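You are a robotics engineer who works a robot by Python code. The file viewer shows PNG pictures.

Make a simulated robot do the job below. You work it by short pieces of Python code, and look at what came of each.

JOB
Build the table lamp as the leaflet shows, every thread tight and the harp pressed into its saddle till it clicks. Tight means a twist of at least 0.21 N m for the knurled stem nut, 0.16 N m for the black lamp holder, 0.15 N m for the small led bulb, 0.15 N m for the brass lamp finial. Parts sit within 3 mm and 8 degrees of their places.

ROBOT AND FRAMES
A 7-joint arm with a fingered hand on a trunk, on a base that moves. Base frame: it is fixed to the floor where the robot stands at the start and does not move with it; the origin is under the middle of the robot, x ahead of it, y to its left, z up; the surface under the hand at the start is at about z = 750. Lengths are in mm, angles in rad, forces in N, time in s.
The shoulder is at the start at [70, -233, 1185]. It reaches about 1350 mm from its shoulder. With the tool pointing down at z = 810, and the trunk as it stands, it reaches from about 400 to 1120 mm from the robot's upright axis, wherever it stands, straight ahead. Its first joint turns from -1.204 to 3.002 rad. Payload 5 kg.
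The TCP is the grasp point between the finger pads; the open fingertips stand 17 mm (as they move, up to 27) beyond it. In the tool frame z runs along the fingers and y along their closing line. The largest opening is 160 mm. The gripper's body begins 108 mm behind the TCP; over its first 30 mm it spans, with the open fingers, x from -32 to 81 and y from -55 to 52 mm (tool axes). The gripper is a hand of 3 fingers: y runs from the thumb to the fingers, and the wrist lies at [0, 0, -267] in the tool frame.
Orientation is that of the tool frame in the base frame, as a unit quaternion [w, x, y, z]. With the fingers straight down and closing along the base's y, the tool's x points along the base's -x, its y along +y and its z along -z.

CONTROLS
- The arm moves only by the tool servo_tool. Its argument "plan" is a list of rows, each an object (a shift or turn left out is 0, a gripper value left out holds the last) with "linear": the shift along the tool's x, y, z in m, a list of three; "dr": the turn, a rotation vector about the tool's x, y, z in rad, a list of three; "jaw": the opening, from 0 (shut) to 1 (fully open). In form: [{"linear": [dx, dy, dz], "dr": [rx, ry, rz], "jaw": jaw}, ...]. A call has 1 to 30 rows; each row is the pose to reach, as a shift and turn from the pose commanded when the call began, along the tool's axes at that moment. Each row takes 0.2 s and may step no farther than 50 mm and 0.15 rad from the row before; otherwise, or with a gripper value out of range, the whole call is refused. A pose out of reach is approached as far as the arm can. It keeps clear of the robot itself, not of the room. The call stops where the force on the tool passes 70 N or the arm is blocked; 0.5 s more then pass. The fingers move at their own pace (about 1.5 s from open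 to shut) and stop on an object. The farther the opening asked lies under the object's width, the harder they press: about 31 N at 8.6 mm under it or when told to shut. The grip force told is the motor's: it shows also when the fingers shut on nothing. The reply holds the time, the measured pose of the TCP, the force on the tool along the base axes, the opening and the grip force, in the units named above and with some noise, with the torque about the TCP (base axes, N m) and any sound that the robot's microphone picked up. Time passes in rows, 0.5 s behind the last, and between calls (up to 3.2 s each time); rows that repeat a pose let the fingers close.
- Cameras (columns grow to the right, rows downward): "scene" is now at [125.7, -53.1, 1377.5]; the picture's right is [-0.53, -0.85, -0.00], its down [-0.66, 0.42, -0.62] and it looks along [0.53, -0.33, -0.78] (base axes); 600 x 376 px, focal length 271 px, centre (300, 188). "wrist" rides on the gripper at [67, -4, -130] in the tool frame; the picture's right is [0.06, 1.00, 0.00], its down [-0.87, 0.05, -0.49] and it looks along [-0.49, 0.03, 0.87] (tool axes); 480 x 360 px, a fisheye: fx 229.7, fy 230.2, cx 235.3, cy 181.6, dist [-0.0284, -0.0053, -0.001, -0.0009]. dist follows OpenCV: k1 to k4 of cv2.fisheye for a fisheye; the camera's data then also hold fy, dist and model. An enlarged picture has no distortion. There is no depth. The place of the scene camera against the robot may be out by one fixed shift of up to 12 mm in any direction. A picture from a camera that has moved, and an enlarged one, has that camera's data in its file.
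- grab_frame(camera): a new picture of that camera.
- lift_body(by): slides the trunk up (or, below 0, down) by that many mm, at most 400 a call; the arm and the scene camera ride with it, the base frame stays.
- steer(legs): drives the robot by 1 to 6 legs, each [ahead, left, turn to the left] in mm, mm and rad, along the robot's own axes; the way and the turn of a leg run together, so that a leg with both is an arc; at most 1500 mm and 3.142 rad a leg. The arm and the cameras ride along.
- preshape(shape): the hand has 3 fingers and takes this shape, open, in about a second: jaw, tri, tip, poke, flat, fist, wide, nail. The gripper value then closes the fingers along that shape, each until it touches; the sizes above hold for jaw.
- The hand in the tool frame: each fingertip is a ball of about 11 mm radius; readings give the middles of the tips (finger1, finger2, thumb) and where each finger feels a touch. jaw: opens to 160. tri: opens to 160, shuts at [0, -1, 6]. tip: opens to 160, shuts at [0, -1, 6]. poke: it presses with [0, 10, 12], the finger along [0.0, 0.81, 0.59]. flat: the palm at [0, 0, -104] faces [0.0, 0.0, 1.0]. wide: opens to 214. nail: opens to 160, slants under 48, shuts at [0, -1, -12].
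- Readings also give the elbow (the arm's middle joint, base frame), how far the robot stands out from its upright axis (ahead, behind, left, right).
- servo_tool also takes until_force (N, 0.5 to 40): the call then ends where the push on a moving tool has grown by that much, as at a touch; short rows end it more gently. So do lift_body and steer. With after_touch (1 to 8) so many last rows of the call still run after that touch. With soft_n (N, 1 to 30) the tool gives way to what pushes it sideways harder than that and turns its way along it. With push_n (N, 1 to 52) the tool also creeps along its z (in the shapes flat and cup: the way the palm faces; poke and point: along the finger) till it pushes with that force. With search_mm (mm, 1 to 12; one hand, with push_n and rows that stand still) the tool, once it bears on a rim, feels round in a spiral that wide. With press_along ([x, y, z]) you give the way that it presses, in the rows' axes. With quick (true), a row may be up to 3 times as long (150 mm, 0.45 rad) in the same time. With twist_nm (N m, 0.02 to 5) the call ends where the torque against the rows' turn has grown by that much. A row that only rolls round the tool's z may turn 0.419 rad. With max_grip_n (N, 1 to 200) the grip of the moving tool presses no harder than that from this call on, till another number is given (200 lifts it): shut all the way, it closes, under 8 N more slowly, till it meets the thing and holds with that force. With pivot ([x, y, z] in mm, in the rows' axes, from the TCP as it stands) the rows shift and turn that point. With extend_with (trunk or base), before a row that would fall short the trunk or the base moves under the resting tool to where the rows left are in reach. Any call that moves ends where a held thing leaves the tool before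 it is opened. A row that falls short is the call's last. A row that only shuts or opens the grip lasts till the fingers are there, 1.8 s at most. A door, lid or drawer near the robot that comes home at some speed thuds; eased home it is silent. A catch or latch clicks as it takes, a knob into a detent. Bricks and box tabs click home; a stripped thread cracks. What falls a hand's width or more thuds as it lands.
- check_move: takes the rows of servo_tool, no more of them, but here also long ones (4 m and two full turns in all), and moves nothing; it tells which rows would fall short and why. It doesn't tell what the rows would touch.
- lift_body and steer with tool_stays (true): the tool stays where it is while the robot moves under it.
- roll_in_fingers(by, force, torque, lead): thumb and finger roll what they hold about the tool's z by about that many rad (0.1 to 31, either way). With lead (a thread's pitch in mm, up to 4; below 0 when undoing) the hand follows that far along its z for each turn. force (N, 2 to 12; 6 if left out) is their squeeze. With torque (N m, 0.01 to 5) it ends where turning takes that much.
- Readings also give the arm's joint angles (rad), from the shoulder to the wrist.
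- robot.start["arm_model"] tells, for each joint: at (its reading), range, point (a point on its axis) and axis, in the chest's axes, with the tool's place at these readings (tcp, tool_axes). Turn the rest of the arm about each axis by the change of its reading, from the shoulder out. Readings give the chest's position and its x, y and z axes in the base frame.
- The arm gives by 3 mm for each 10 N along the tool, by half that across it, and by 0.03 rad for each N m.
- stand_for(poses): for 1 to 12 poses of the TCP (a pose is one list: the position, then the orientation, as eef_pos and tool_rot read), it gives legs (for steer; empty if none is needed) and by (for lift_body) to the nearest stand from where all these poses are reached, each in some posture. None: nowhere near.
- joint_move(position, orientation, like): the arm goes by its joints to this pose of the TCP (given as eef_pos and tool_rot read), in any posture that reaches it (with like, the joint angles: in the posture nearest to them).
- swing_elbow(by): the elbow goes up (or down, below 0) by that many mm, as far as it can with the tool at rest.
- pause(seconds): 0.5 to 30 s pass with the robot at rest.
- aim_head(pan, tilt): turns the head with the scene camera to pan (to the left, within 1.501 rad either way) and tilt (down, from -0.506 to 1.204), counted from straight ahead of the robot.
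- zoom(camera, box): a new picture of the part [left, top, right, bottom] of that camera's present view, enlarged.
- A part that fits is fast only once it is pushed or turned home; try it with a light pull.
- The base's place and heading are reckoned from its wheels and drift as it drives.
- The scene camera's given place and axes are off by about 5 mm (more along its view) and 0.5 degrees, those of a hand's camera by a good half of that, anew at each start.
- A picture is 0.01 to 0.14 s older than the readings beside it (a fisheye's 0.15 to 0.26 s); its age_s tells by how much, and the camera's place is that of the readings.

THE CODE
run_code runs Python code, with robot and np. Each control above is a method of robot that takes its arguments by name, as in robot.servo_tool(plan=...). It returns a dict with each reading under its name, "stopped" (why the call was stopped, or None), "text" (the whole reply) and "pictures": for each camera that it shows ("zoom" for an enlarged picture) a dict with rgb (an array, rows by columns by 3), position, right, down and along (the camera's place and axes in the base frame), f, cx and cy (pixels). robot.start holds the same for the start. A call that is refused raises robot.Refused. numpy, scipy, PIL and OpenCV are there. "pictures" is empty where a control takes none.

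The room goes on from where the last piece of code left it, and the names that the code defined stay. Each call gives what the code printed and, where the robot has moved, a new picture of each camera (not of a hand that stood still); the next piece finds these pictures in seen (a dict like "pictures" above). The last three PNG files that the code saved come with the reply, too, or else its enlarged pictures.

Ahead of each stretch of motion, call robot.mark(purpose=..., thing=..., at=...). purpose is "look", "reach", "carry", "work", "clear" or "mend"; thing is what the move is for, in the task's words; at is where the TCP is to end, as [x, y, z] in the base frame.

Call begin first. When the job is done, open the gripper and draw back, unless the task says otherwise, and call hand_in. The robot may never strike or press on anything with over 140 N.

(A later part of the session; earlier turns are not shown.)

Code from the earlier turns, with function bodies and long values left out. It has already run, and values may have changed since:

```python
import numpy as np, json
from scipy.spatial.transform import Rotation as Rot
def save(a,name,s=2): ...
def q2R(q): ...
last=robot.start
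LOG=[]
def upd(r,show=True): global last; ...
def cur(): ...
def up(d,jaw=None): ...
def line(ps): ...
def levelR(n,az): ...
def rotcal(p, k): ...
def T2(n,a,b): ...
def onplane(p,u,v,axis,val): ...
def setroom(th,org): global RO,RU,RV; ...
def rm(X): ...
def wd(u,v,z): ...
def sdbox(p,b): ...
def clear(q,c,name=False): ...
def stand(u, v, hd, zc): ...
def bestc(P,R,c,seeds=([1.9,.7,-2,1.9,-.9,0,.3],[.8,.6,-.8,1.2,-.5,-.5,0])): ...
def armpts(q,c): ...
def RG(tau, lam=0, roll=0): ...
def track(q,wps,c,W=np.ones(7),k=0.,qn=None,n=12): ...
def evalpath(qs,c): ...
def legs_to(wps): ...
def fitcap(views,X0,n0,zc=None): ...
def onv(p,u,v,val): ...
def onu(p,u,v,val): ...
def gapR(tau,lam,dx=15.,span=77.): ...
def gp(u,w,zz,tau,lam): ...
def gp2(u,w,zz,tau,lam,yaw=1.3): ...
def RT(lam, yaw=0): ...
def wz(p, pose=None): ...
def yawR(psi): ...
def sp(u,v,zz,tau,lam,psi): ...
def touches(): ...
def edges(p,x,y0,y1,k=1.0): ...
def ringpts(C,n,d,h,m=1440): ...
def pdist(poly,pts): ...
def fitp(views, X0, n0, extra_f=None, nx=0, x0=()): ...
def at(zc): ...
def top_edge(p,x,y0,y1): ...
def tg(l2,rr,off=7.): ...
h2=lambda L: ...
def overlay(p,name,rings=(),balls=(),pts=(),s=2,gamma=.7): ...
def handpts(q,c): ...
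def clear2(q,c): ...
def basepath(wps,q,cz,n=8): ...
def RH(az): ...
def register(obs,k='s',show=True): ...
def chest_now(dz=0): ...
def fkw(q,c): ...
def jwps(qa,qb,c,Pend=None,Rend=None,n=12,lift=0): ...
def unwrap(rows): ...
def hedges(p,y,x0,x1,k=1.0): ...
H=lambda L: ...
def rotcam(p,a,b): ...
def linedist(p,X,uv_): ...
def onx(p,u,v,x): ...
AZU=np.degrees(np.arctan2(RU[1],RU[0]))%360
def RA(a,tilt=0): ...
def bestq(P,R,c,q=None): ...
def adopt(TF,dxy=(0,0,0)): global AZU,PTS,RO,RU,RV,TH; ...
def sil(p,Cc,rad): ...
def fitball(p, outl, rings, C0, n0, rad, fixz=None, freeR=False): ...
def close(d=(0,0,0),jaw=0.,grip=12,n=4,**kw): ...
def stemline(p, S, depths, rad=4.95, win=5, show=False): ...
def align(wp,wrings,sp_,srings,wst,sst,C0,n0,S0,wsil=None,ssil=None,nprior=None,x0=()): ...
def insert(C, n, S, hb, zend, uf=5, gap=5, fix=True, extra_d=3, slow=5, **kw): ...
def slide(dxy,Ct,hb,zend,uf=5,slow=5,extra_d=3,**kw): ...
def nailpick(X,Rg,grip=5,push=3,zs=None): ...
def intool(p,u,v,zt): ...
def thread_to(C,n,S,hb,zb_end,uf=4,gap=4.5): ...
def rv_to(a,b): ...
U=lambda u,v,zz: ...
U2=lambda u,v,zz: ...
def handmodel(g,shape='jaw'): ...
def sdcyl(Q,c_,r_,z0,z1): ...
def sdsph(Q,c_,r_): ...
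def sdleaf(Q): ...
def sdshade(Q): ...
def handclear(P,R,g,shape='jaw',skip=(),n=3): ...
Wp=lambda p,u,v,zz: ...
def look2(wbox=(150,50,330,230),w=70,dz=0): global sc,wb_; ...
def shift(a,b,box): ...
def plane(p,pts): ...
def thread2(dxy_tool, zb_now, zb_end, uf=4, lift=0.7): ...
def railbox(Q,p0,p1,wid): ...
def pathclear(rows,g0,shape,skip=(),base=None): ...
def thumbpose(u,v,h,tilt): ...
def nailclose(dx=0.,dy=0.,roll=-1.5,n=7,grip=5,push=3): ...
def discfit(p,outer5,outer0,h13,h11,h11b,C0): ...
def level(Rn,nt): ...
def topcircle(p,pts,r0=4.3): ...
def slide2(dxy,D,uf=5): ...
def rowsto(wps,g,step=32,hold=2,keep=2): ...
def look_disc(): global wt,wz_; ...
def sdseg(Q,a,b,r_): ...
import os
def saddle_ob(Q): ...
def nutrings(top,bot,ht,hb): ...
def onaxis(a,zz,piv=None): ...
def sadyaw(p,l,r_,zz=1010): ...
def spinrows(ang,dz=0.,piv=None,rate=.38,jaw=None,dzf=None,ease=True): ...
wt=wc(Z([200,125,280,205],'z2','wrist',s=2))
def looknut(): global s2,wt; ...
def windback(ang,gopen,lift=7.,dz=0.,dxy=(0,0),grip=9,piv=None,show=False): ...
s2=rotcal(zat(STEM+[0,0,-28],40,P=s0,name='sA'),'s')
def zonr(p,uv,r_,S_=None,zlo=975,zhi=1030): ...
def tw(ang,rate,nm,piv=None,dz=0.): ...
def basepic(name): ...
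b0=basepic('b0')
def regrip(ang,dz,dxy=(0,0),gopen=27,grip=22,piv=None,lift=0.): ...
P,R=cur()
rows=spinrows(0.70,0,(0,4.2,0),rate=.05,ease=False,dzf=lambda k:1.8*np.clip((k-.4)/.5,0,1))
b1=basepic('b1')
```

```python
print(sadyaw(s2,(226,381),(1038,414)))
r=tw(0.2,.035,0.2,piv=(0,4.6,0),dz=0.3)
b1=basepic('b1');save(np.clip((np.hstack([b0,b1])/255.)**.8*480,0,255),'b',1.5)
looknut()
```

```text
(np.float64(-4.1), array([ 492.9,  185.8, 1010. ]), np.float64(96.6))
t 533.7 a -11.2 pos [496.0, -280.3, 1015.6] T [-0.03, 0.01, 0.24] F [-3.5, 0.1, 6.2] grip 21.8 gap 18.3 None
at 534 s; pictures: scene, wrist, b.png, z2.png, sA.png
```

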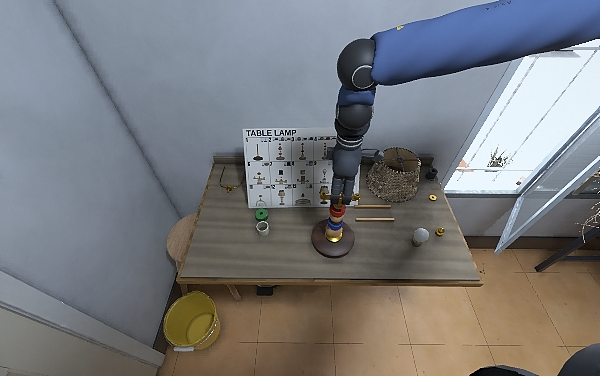

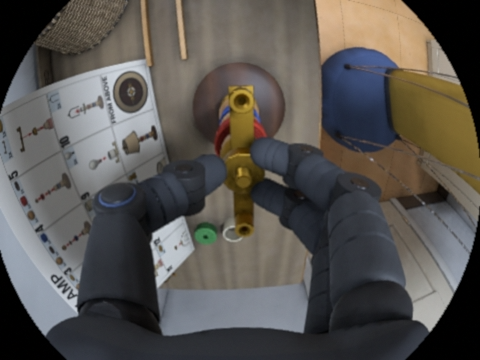

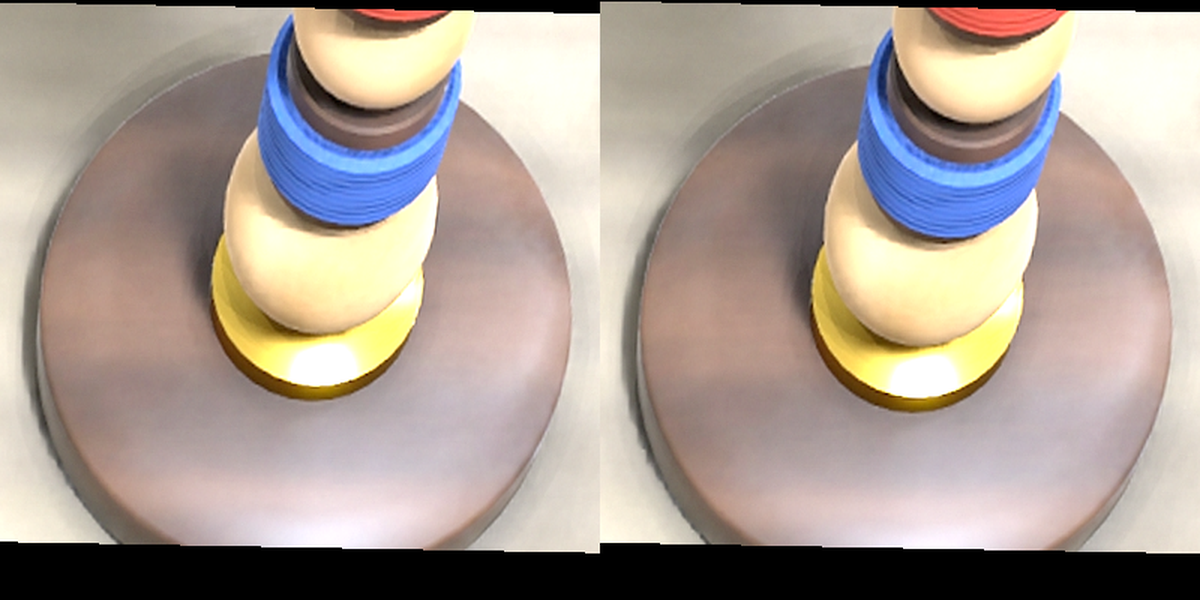

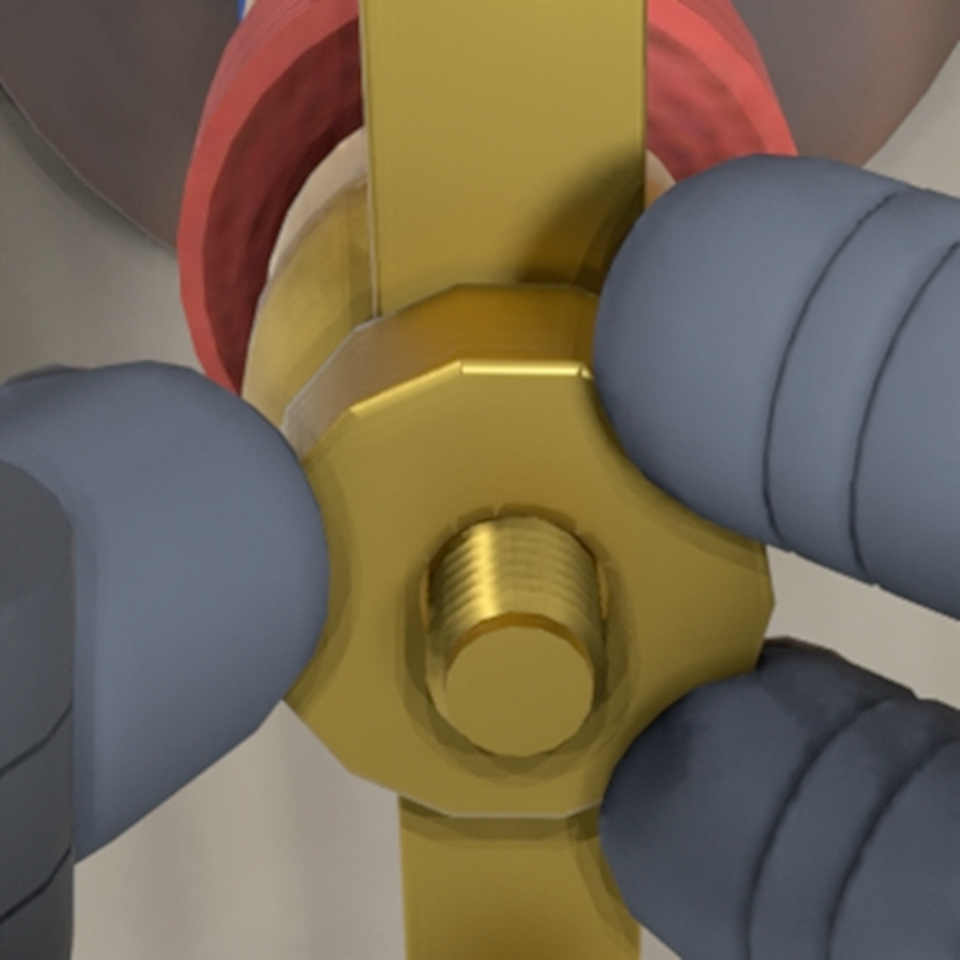

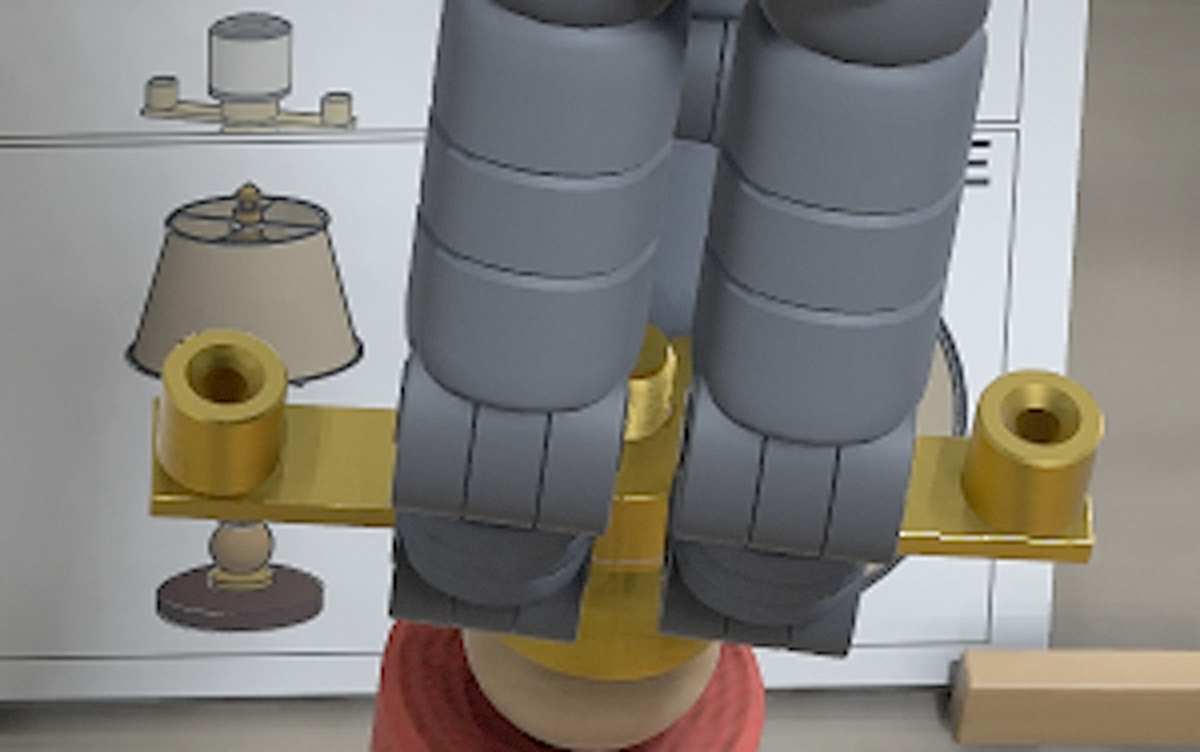

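```python
P,R=cur();d=R.T@np.array([-.5,0,0])
rows=spinrows(0.28,0.6,(0,4.8,0),rate=.04,ease=False)
for i,rw in enumerate(rows):rw['linear']=[float(v) for v in np.array(rw['linear'])+d*(i+1)/len(rows)/1000]
r=upd(robot.servo_tool(plan=rows,twist_nm=0.17))
b1=basepic('b1');save(np.clip((np.hstack([b0,b1])/255.)**.8*480,0,255),'b',1.5)
looknut()
```

```text
t 535.7 stop None pos [494.3, -279.9, 1015.8] az 198.6 tilt -0.4 roll -0.8 F [-3.3, 0.9, 6.5] T [0.04, 0.09, 0.25] gap 18.3 grip 22.6
     {'fingertips': [[15.1, 17.9, 4.9], [-16.0, 22.1, 5.8], [0.2, -17.1, 4.4]], 'touch': [[9.9, 13.1, 5.4], [-14.0, 18.1, 10.2], [0.1, -8.4, 5.7]], 'joint angles': [1.833, 0.798, -2.007, 2.173, -1.279, 0.0, 0.433], 'elbow': [171.4, -519.4, 1504.9], "joints allow a turn about the tool's z of": [2.618, -3.491]}
at 536 s; pictures: scene, wrist, b.png, z2.png, sA.png
```

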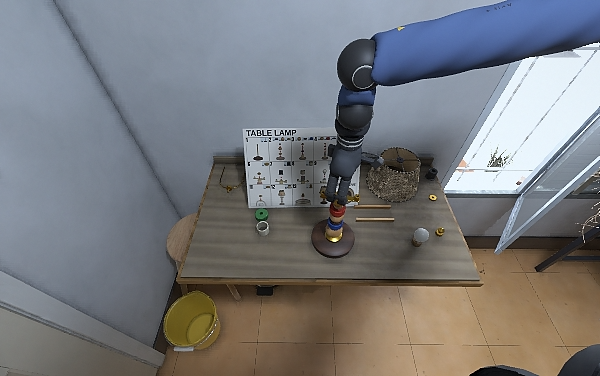

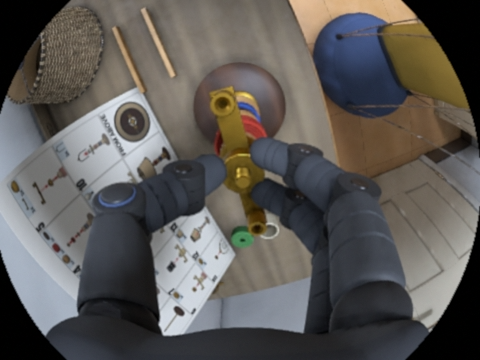

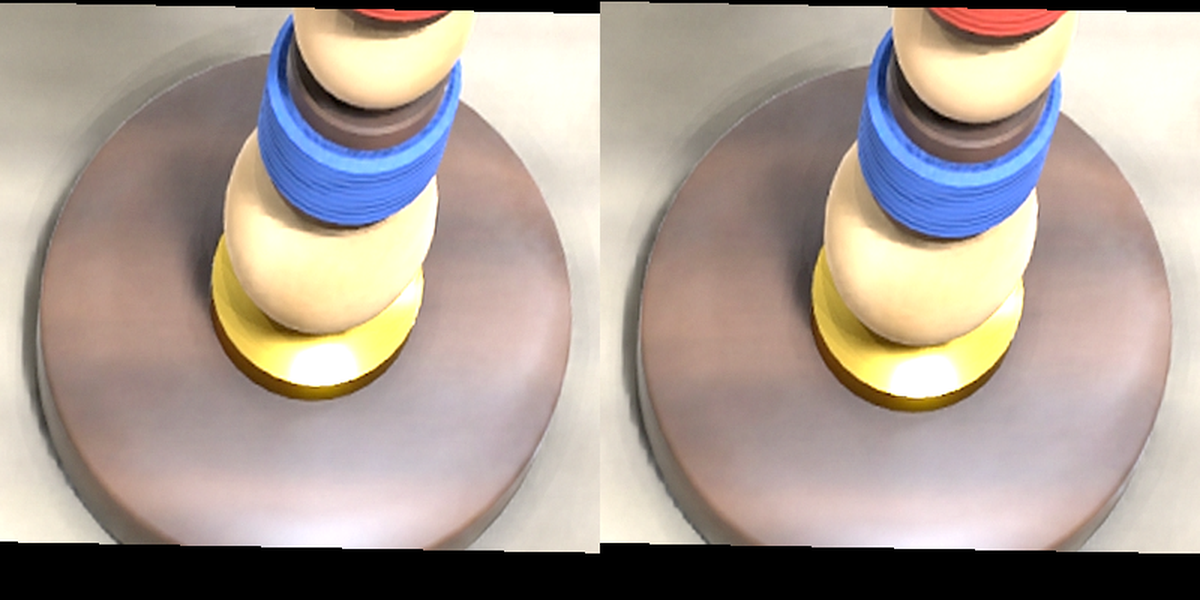

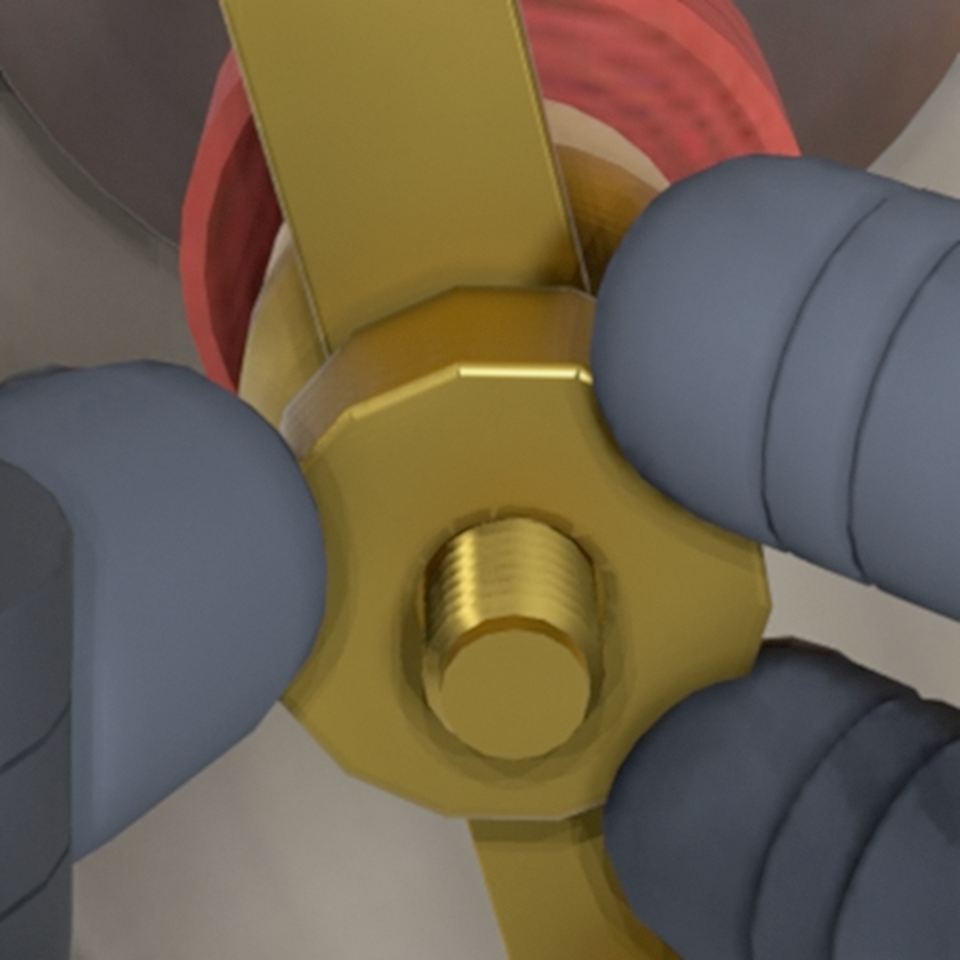

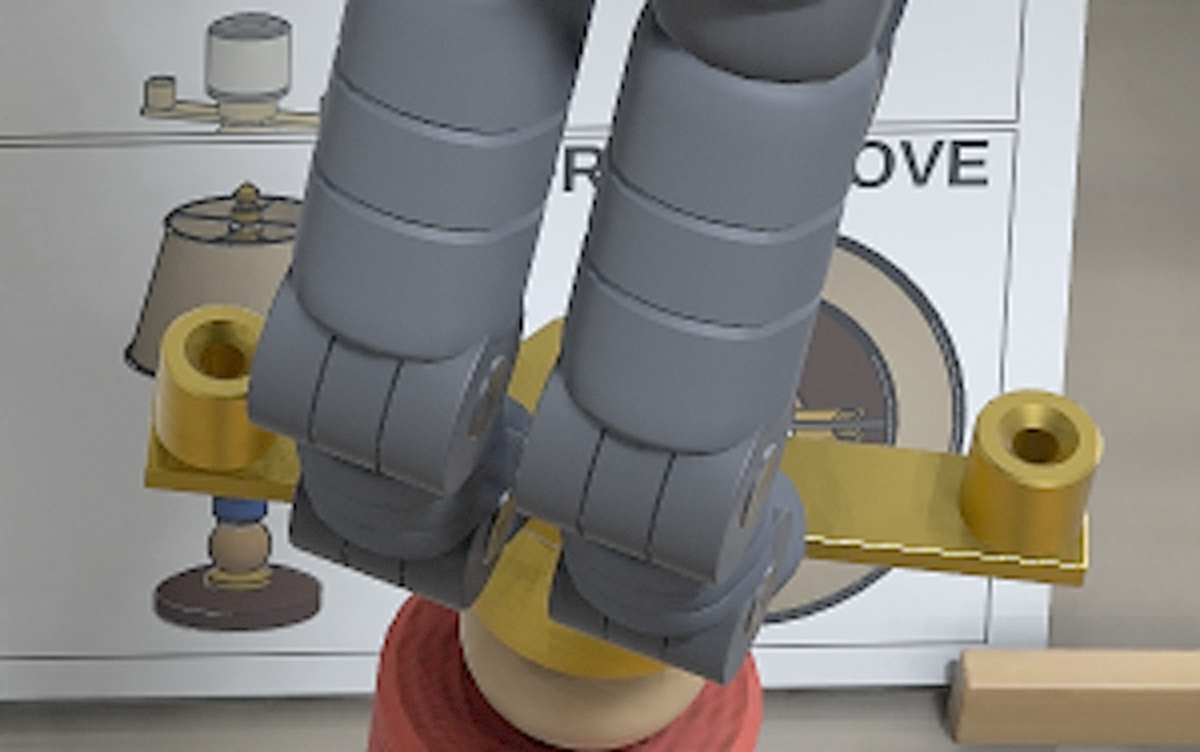

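```python
print(sadyaw(s2,(222,350),(1038,436)))
P,R=cur()
g=28/160;p=np.array([0,4.8,0]);ang=-1.30
rows=[dict(linear=[0,0,-.0018],dr=[0,0,-.04]),dict(linear=[0,0,-.0025],dr=[0,0,-.06],jaw=g),dict(linear=[0,0,-.0045],dr=[0,0,-.06],jaw=g)]
side=R.T@np.array([-.7,.2,0])
for k in(.16,.42,.68,.9,1):
    th=ang*k;pp=p+(np.array([0,2.8,0])-p)*k
    l=p+side-Rot.from_euler('z',th).apply(pp)+[0,0,-4.5];rows.append(dict(linear=[float(v)/1000 for v in l],dr=[0,0,th],jaw=g))
e=dict(rows[-1]);e['linear']=e['linear'][:2]+[-.0032];rows+=[e]+[dict(e,jaw=0.)]*3
r=upd(robot.servo_tool(plan=rows,max_grip_n=25))
looknut()
```

```text
(np.float64(-9.0), array([ 492.6,  186.4, 1010. ]), np.float64(96.7))
t 539.1 stop None pos [495.8, -274.0, 1015.4] az 273.0 tilt -0.7 roll -0.1 F [1.1, 0.7, 0.6] T [-0.01, -0.04, 0.1] gap 22.4 grip 25.4
     {'mean force': [0.92, 0.4, 0.17], 'fingertips': [[15.4, 19.3, 5.0], [-15.0, 17.7, 5.5], [-0.2, -21.5, 3.7]], 'touch': [[10.1, 13.2, 6.7], [-10.1, 10.7, 6.6], [1.7, -12.4, 6.2]], 'joint angles': [1.878, 0.775, -2.068, 2.183, -1.229, 0.007, -0.846], 'elbow': [180.8, -512.0, 1523.2], "joints allow a turn about the tool's z of": [3.84, -2.094]}
at 539 s; pictures: scene, wrist, z2.png, sA.png
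```

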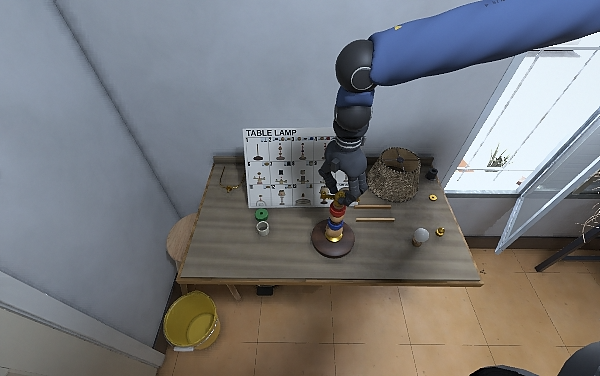

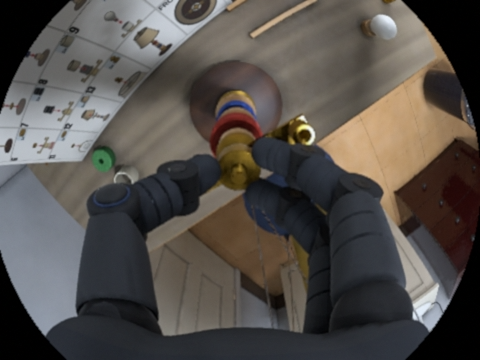

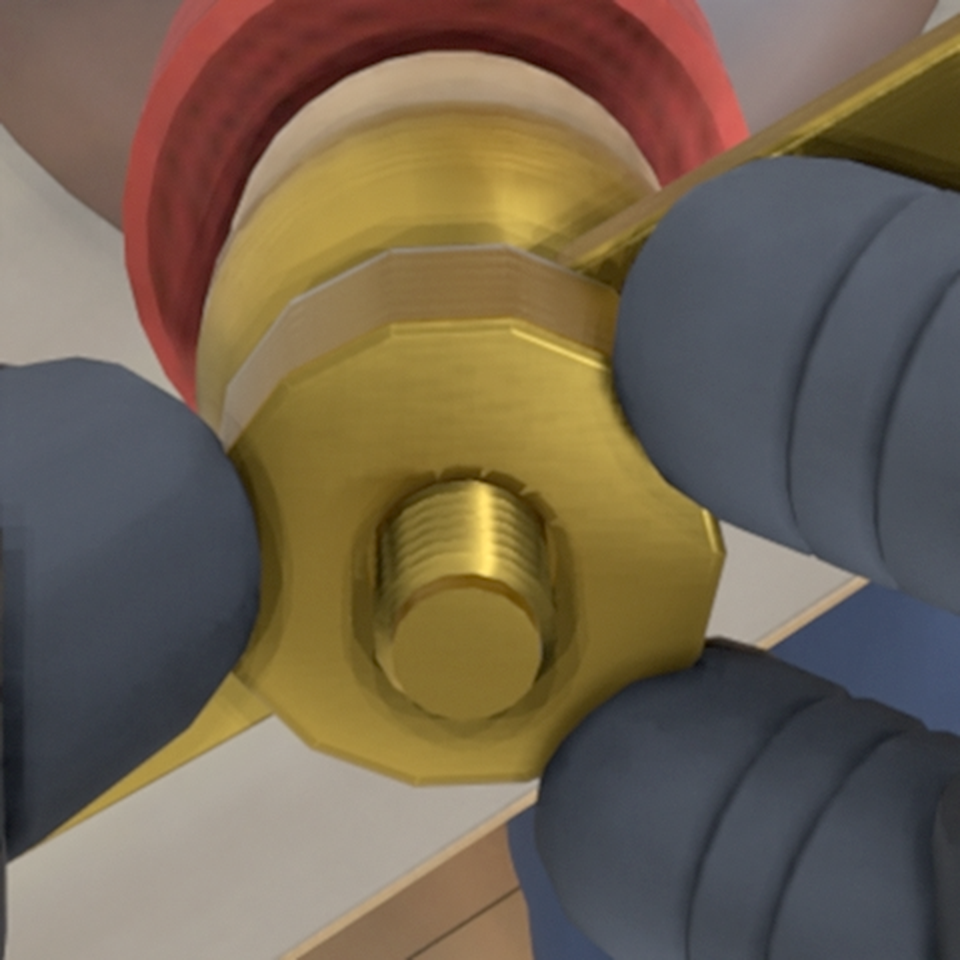

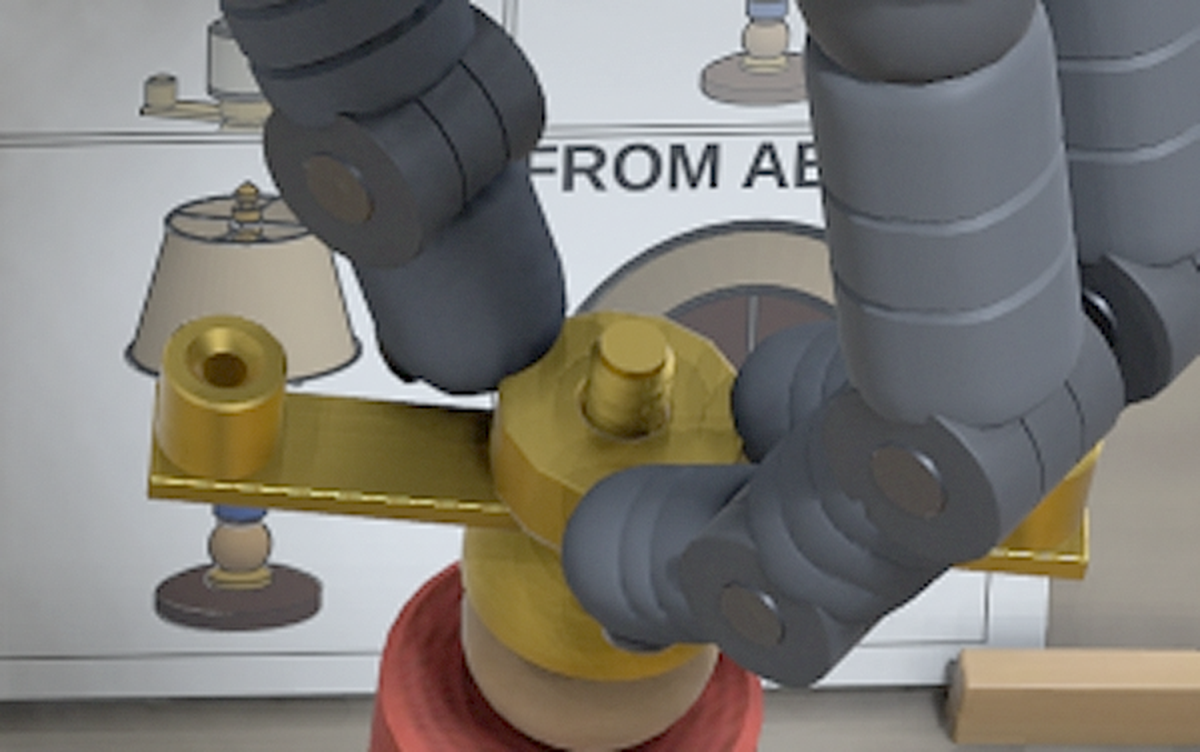

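```python
rows=spinrows(0.55,0,(0,2.5,0),rate=.055,ease=False,dzf=lambda k:0.7*k)
r=upd(robot.servo_tool(plan=rows,twist_nm=0.36))
if not r['stopped'] and r['wrist_torque'][2]<0.36:
    r=tw(0.36,.045,max(.08,0.43-r['wrist_torque'][2]),piv=(0,3,0),dz=1.2)
b1=basepic('b1');save(np.clip((np.hstack([b0,b1])/255.)**.8*480,0,255),'b',1.5)
looknut()
```

```text
t 541.4 stop None pos [495.4, -277.2, 1013.7] az 242.0 tilt -0.4 roll -0.3 F [1.9, 4.5, 0.8] T [-0.01, -0.02, 0.25] gap 21.8 grip 24.7
     {'fingertips': [[14.7, 19.1, 5.2], [-15.2, 18.4, 6.2], [-0.2, -21.5, 3.7]], 'touch': [[10.9, 12.5, 6.0], [-9.7, 13.0, 6.2], [0.3, -13.5, 6.0]], 'joint angles': [1.866, 0.784, -2.049, 2.178, -1.243, 0.01, -0.312], 'elbow': [176.7, -513.7, 1519.0], "joints allow a turn about the tool's z of": [3.316, -2.618]}
t 543.3 a -5.1 pos [496.2, -277.3, 1017.2] T [-0.14, -0.04, 0.17] F [0.3, -0.1, 7.6] grip 25.1 gap 20.8 None
at 543 s; pictures: scene, wrist, b.png, z2.png, sA.png
```

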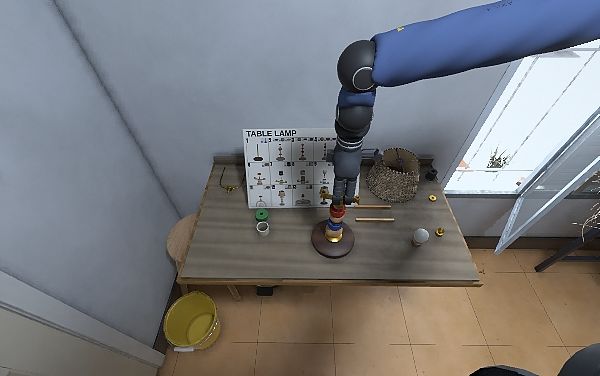

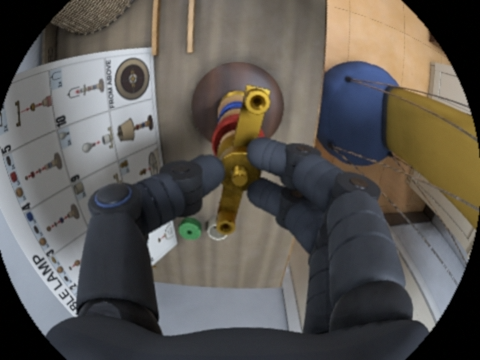

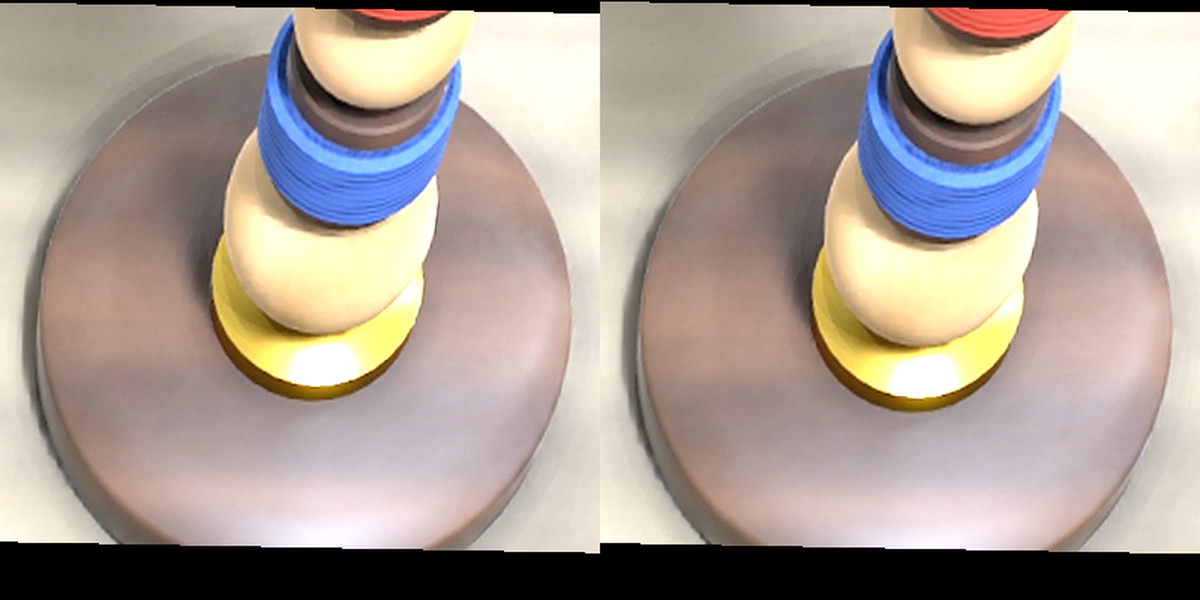

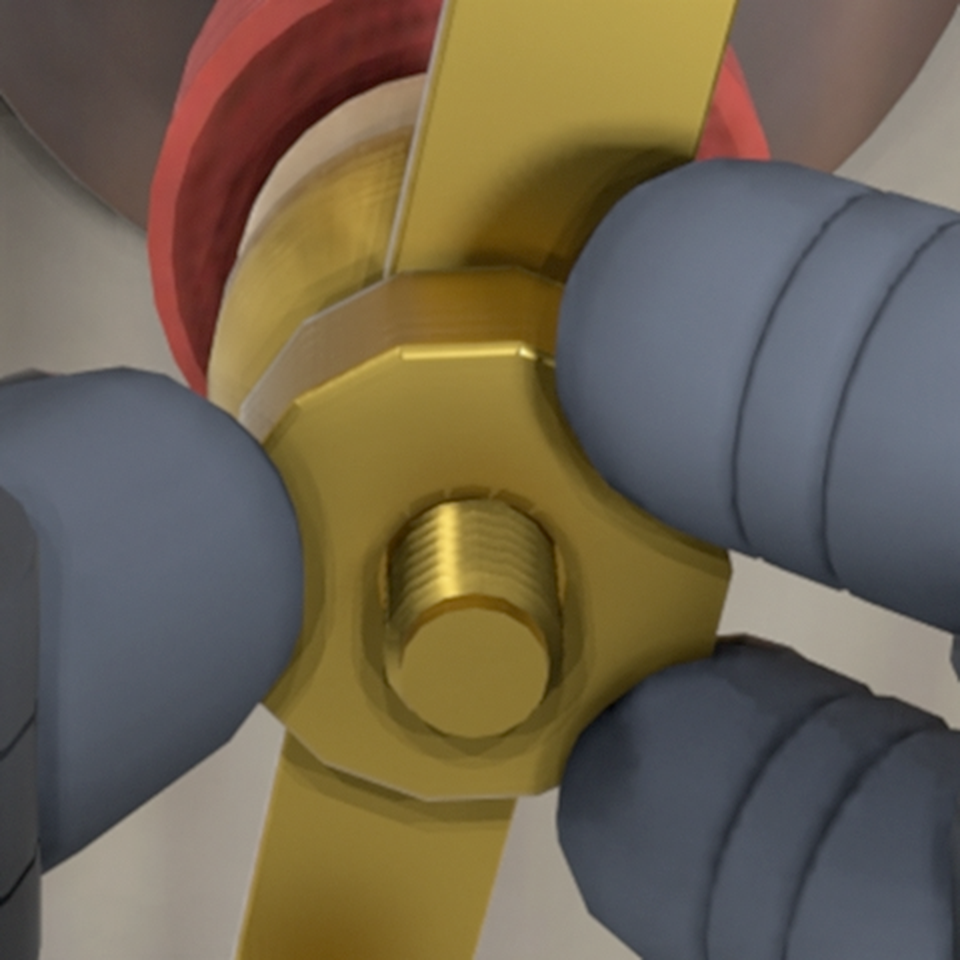

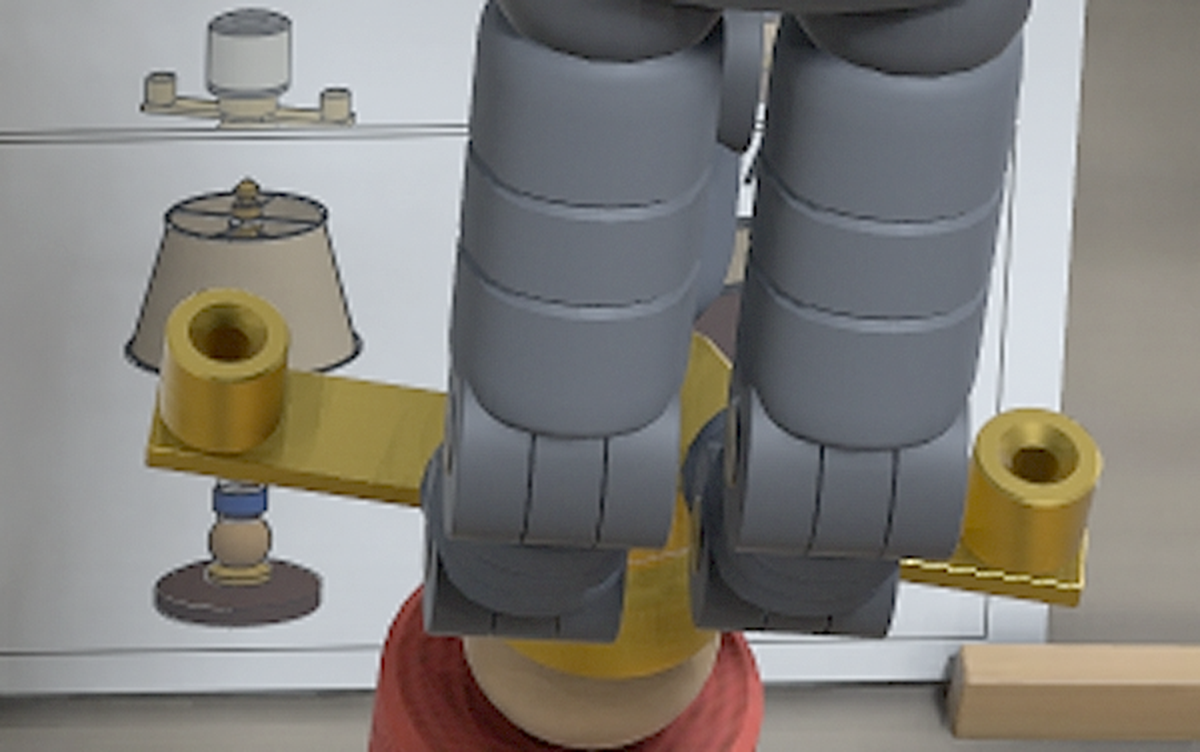

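```python
keys=set()
for L in LOG[-40:]:
    keys|=set(L.keys())
print(keys)
for L in LOG[-26:]:
    R_=q2R(L['tool_rot']);az=np.degrees(np.arctan2(R_[1,0],R_[0,0]))
    print(L['clock'],'a %.1f'%((az-AZU+180)%360-180),L['eef_pos'],L['wrist_torque'],L['force'],L['gripper_force'],[l for l in L['text'].split('\n') if 'sound' in l or 'heard' in l or 'crack' in l])
print([ (L['clock'],l) for L in LOG for l in L['text'].split('\n') if 'thud' in l or 'sound' in l or 'click' in l])
print(os.listdir('pics')[:10],len(os.listdir('pics')))
```

```text
{'clock', 'touch', 'fingertips', 'trunk travel left (down, up)', 'joint angles', 'force', 'stopped', 'finger_gap', 'stopped in row 8', 'stopped in row 17', 'fingers rolled', 'mean force', 'gripper_force', 'chest position', 'wrist_torque', 'strokes', 'chest axes', 'robot x, y, heading', 'stands out', 'head pan, tilt', 'elbow', "joints allow a turn about the tool's z of", 'text', 'eef_pos', 'tool_rot', 'shape'}
467.8 a -165.4 [495.5, -276.6, 1015.1] [-0.02, -0.05, 0.02] [0.7, 0.5, 1.3] 8.5 []
470.2 a -95.4 [496.9, -279.8, 1015.1] [-0.05, -0.02, -0.01] [-0.7, -0.6, 1.5] 0.0 []
471.3 a -82.1 [495.5, -281.1, 1025.1] [0.02, -0.01, 0.04] [-0.9, 0.1, 0.1] 0.1 []
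476.1 a 164.2 [495.9, -277.6, 1018.2] [0.01, 0.04, -0.04] [-0.9, 0.2, 0.3] 9.5 []
479.9 a -165.5 [495.6, -278.1, 1018.1] [0.0, 0.05, 0.02] [-1.9, 1.8, 3.1] 9.0 []
486.9 a 163.9 [495.8, -275.5, 1016.8] [0.03, 0.03, -0.02] [-2.6, 0.7, -0.9] 8.8 []
491.5 a -165.4 [493.7, -276.2, 1017.1] [0.03, 0.03, 0.05] [-0.6, 0.7, 1.7] 8.8 []
497.6 a 164.1 [495.7, -275.5, 1016.3] [0.0, 0.03, -0.04] [-1.4, 1.5, 0.2] 11.6 []
502.0 a -15.5 [497.1, -280.4, 1020.8] [0.04, 0.02, 0.05] [-2.6, 0.3, 2.5] 4.9 []
505.0 a 8.9 [498.7, -279.4, 1013.0] [0.04, 0.06, -0.05] [0.7, -1.0, 0.3] 22.0 []
506.8 a -2.2 [498.3, -279.6, 1013.0] [0.03, 0.01, 0.18] [1.6, -1.9, -0.6] 21.4 []
508.0 a -10.0 [498.2, -279.9, 1012.8] [-0.01, 0.04, 0.16] [0.6, -2.0, 1.0] 22.4 []
509.9 a -26.4 [497.1, -279.3, 1014.2] [0.02, 0.0, 0.09] [1.2, -2.2, 0.7] 22.0 []
513.4 a 30.4 [499.3, -278.6, 1015.2] [0.01, -0.03, -0.1] [0.8, -0.1, 0.6] 22.0 []
516.5 a 2.4 [498.9, -280.6, 1016.7] [-0.05, -0.06, 0.24] [-1.9, -0.6, 1.3] 22.3 []
517.8 a -6.7 [498.5, -280.6, 1016.4] [-0.08, -0.04, 0.3] [-3.4, -1.1, 6.8] 22.0 []
522.1 a -12.4 [498.3, -279.2, 1010.6] [-0.02, -0.01, 0.08] [2.4, -1.6, 0.2] 22.0 []
524.3 a 17.0 [498.1, -277.3, 1010.5] [0.05, 0.16, -0.25] [-0.5, 2.7, 0.4] 21.6 []
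525.1 a 22.2 [498.3, -277.0, 1010.4] [0.04, 0.14, -0.22] [0.5, 4.5, 1.3] 22.2 []
529.2 a 39.6 [498.3, -276.7, 1014.6] [0.0, 0.02, -0.05] [-0.6, 1.2, 0.6] 22.1 []
532.3 a -0.0 [496.7, -279.6, 1014.8] [0.02, -0.05, 0.19] [-2.4, 1.1, 5.1] 22.4 []
533.7 a -11.2 [496.0, -280.3, 1015.6] [-0.03, 0.01, 0.24] [-3.5, 0.1, 6.2] 21.8 []
535.7 a -27.7 [494.3, -279.9, 1015.8] [0.04, 0.09, 0.25] [-3.3, 0.9, 6.5] 22.6 []
539.1 a 46.7 [495.8, -274.0, 1015.4] [-0.01, -0.04, 0.1] [1.1, 0.7, 0.6] 25.4 []
541.4 a 15.7 [495.4, -277.2, 1013.7] [-0.01, -0.02, 0.25] [1.9, 4.5, 0.8] 24.7 []
543.3 a -5.1 [496.2, -277.3, 1017.2] [-0.14, -0.04, 0.17] [0.3, -0.1, 7.6] 25.1 []
[(73.9, 'heard: thud')]
['669_zoom.json', '485_wrist.png', '011_zoom.png', '115_wrist.png', '645_scene.json', '220_scene.json', '106_zoom.png', '136_wrist.png', '001_scene.png', '408_zoom.png'] 1280
at 543 s; pictures: none, as the robot has not moved
```

```python
print(sadyaw(s2,(226,334),(1037,456)))
robot.mark(purpose='mend',thing='saddle',at=[496.,-276.5,1011.])
g=27/160;p=np.array([0,2.6,0])
rows=[dict(linear=[0,0,-.001],dr=[0,0,0],jaw=g),dict(linear=[0,0,.001],dr=[0,0,0.02],jaw=g),dict(linear=[0,0,.0028],dr=[0,0,0.03],jaw=g)]
for th in(-.04,-.12,-.2,-.28,-.35,-.41):
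    l=p-Rot.from_euler('z',th).apply(p)+[0,0,2.8];rows.append(dict(linear=[float(v)/1000 for v in l],dr=[0,0,th],jaw=g))
r=upd(robot.servo_tool(plan=rows))
b1=basepic('b1');save(np.clip((np.hstack([b0,b1])/255.)**.8*480,0,255),'b',1.5)
looknut()
```

```text
(np.float64(-12.3), array([ 492.6,  186.1, 1010. ]), np.float64(96.7))
t 547.0 stop None pos [496.0, -275.8, 1011.2] az 244.0 tilt -0.4 roll -0.4 F [-0.3, 0.9, 1.3] T [-0.01, 0.05, -0.03] gap 27.5 grip 0.0
     {'fingertips': [[14.9, 25.1, 6.2], [-14.8, 23.6, 5.9], [-0.1, -25.2, 5.0]], 'touch': [[18.1, 20.2, 13.9], None, None], 'joint angles': [1.848, 0.785, -2.046, 2.175, -1.243, -0.005, -0.351], 'elbow': [177.7, -516.3, 1515.8], "joints allow a turn about the tool's z of": [3.316, -2.618]}
at 547 s; pictures: scene, wrist, b.png, z2.png, sA.png
```

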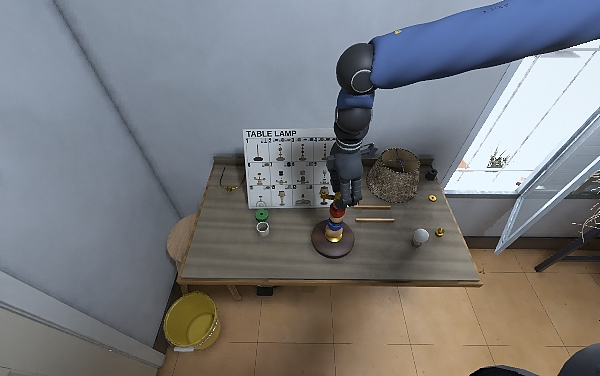

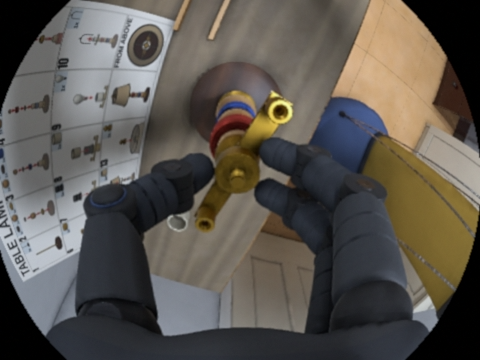

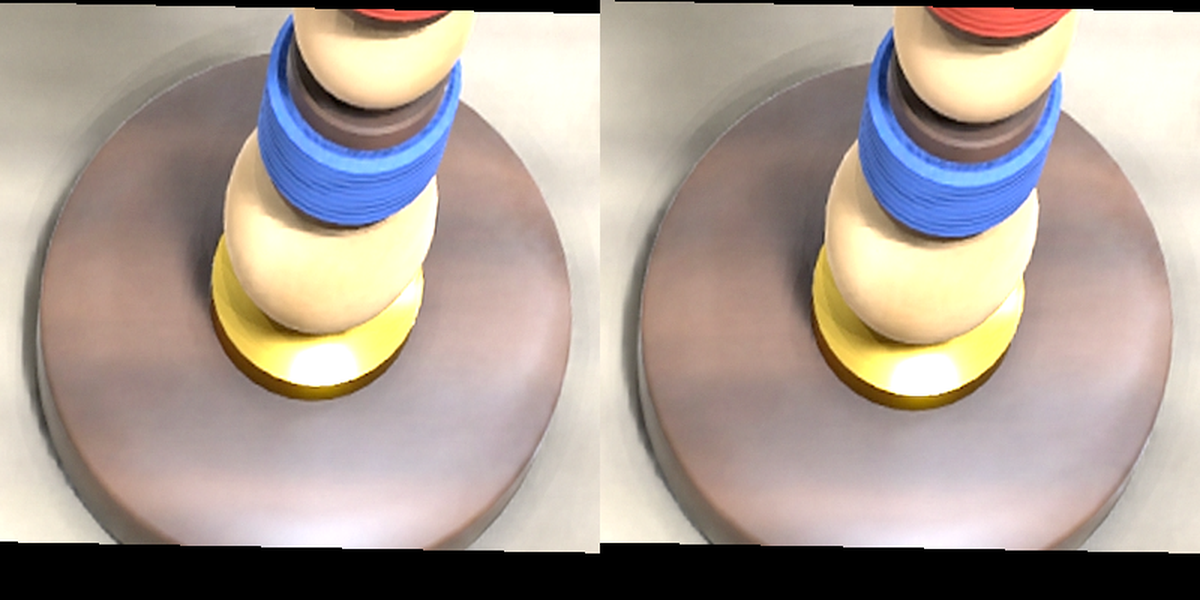

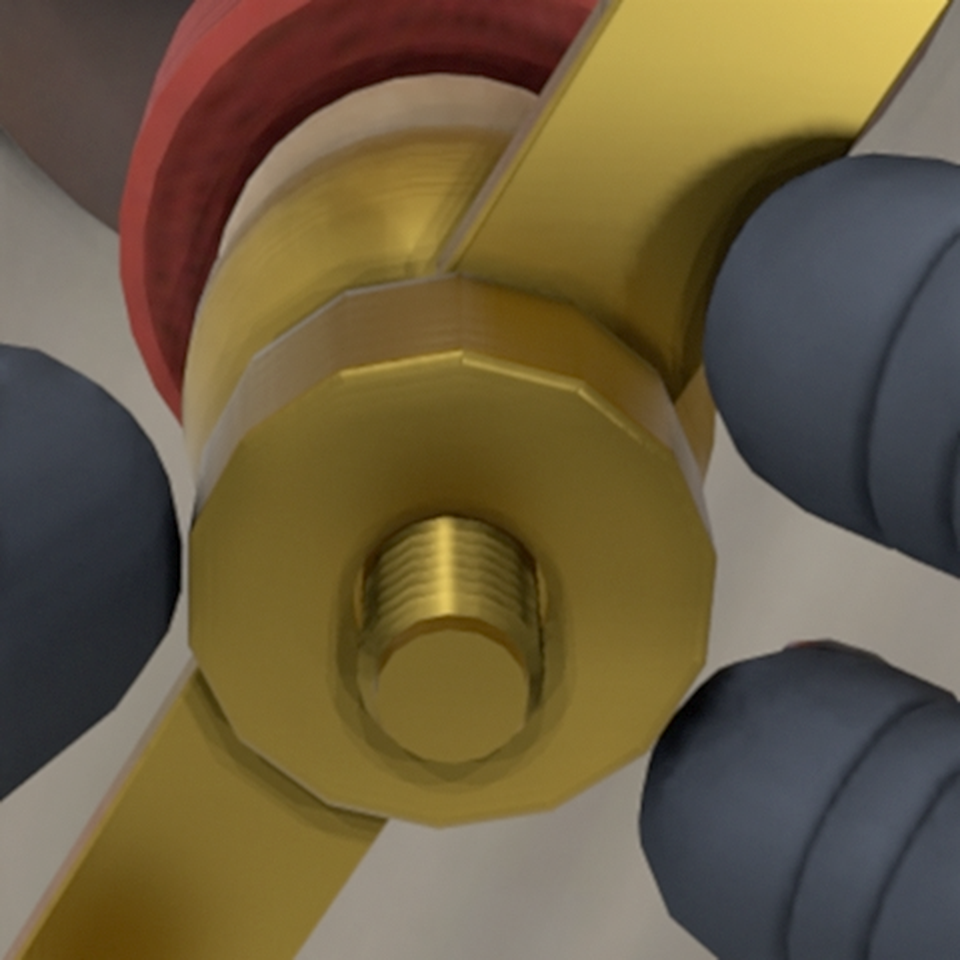

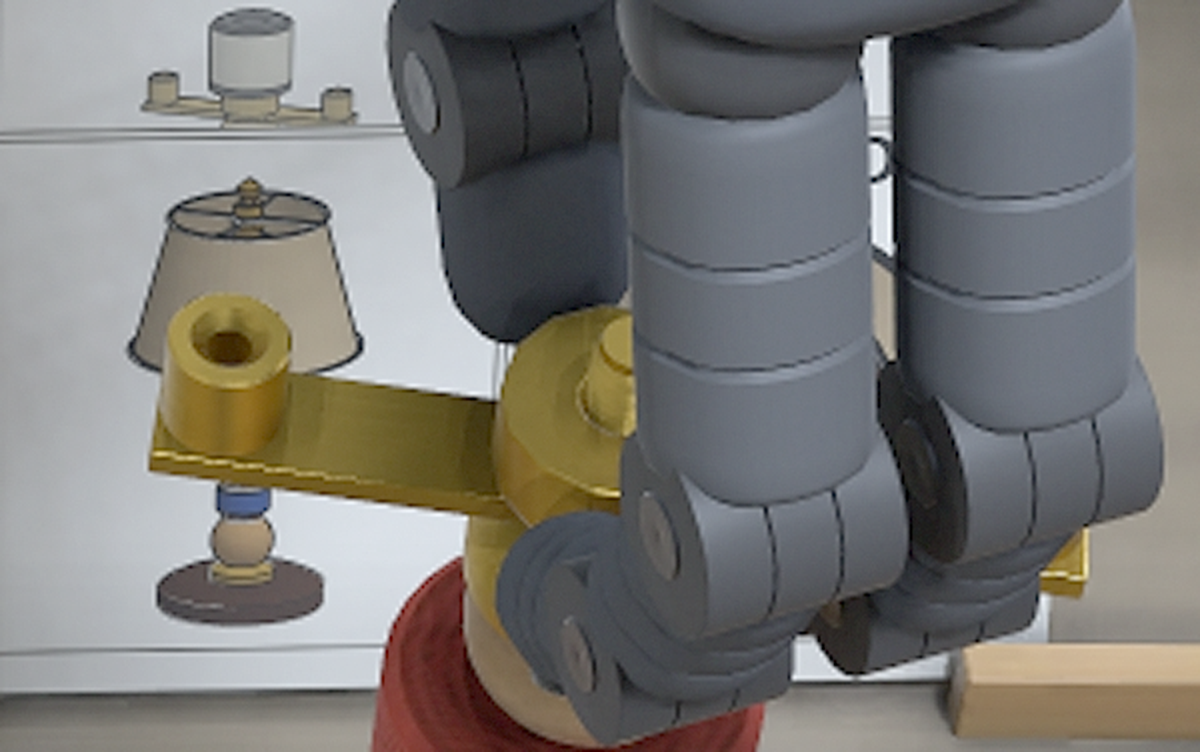

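```python
r=tw(-0.27,.05,0.3,piv=(0,1.6,0))
print(last.get('touch'),last['fingertips'])
b1=basepic('b1');save(np.clip((np.hstack([b0,b1])/255.)**.8*480,0,255),'b',1.5)
looknut()
```

```text
t 549.0 a 32.8 pos [493.1, -276.2, 1011.9] T [0.07, 0.15, -0.22] F [-4.8, 3.2, 3.5] grip 0.1 gap 28.1 None
[[19.3, 23.8, 16.2], None, None] [[14.7, 27.3, 6.7], [-14.8, 23.6, 5.9], [-0.1, -25.2, 5.0]]
at 549 s; pictures: scene, wrist, b.png, z2.png, sA.png
```

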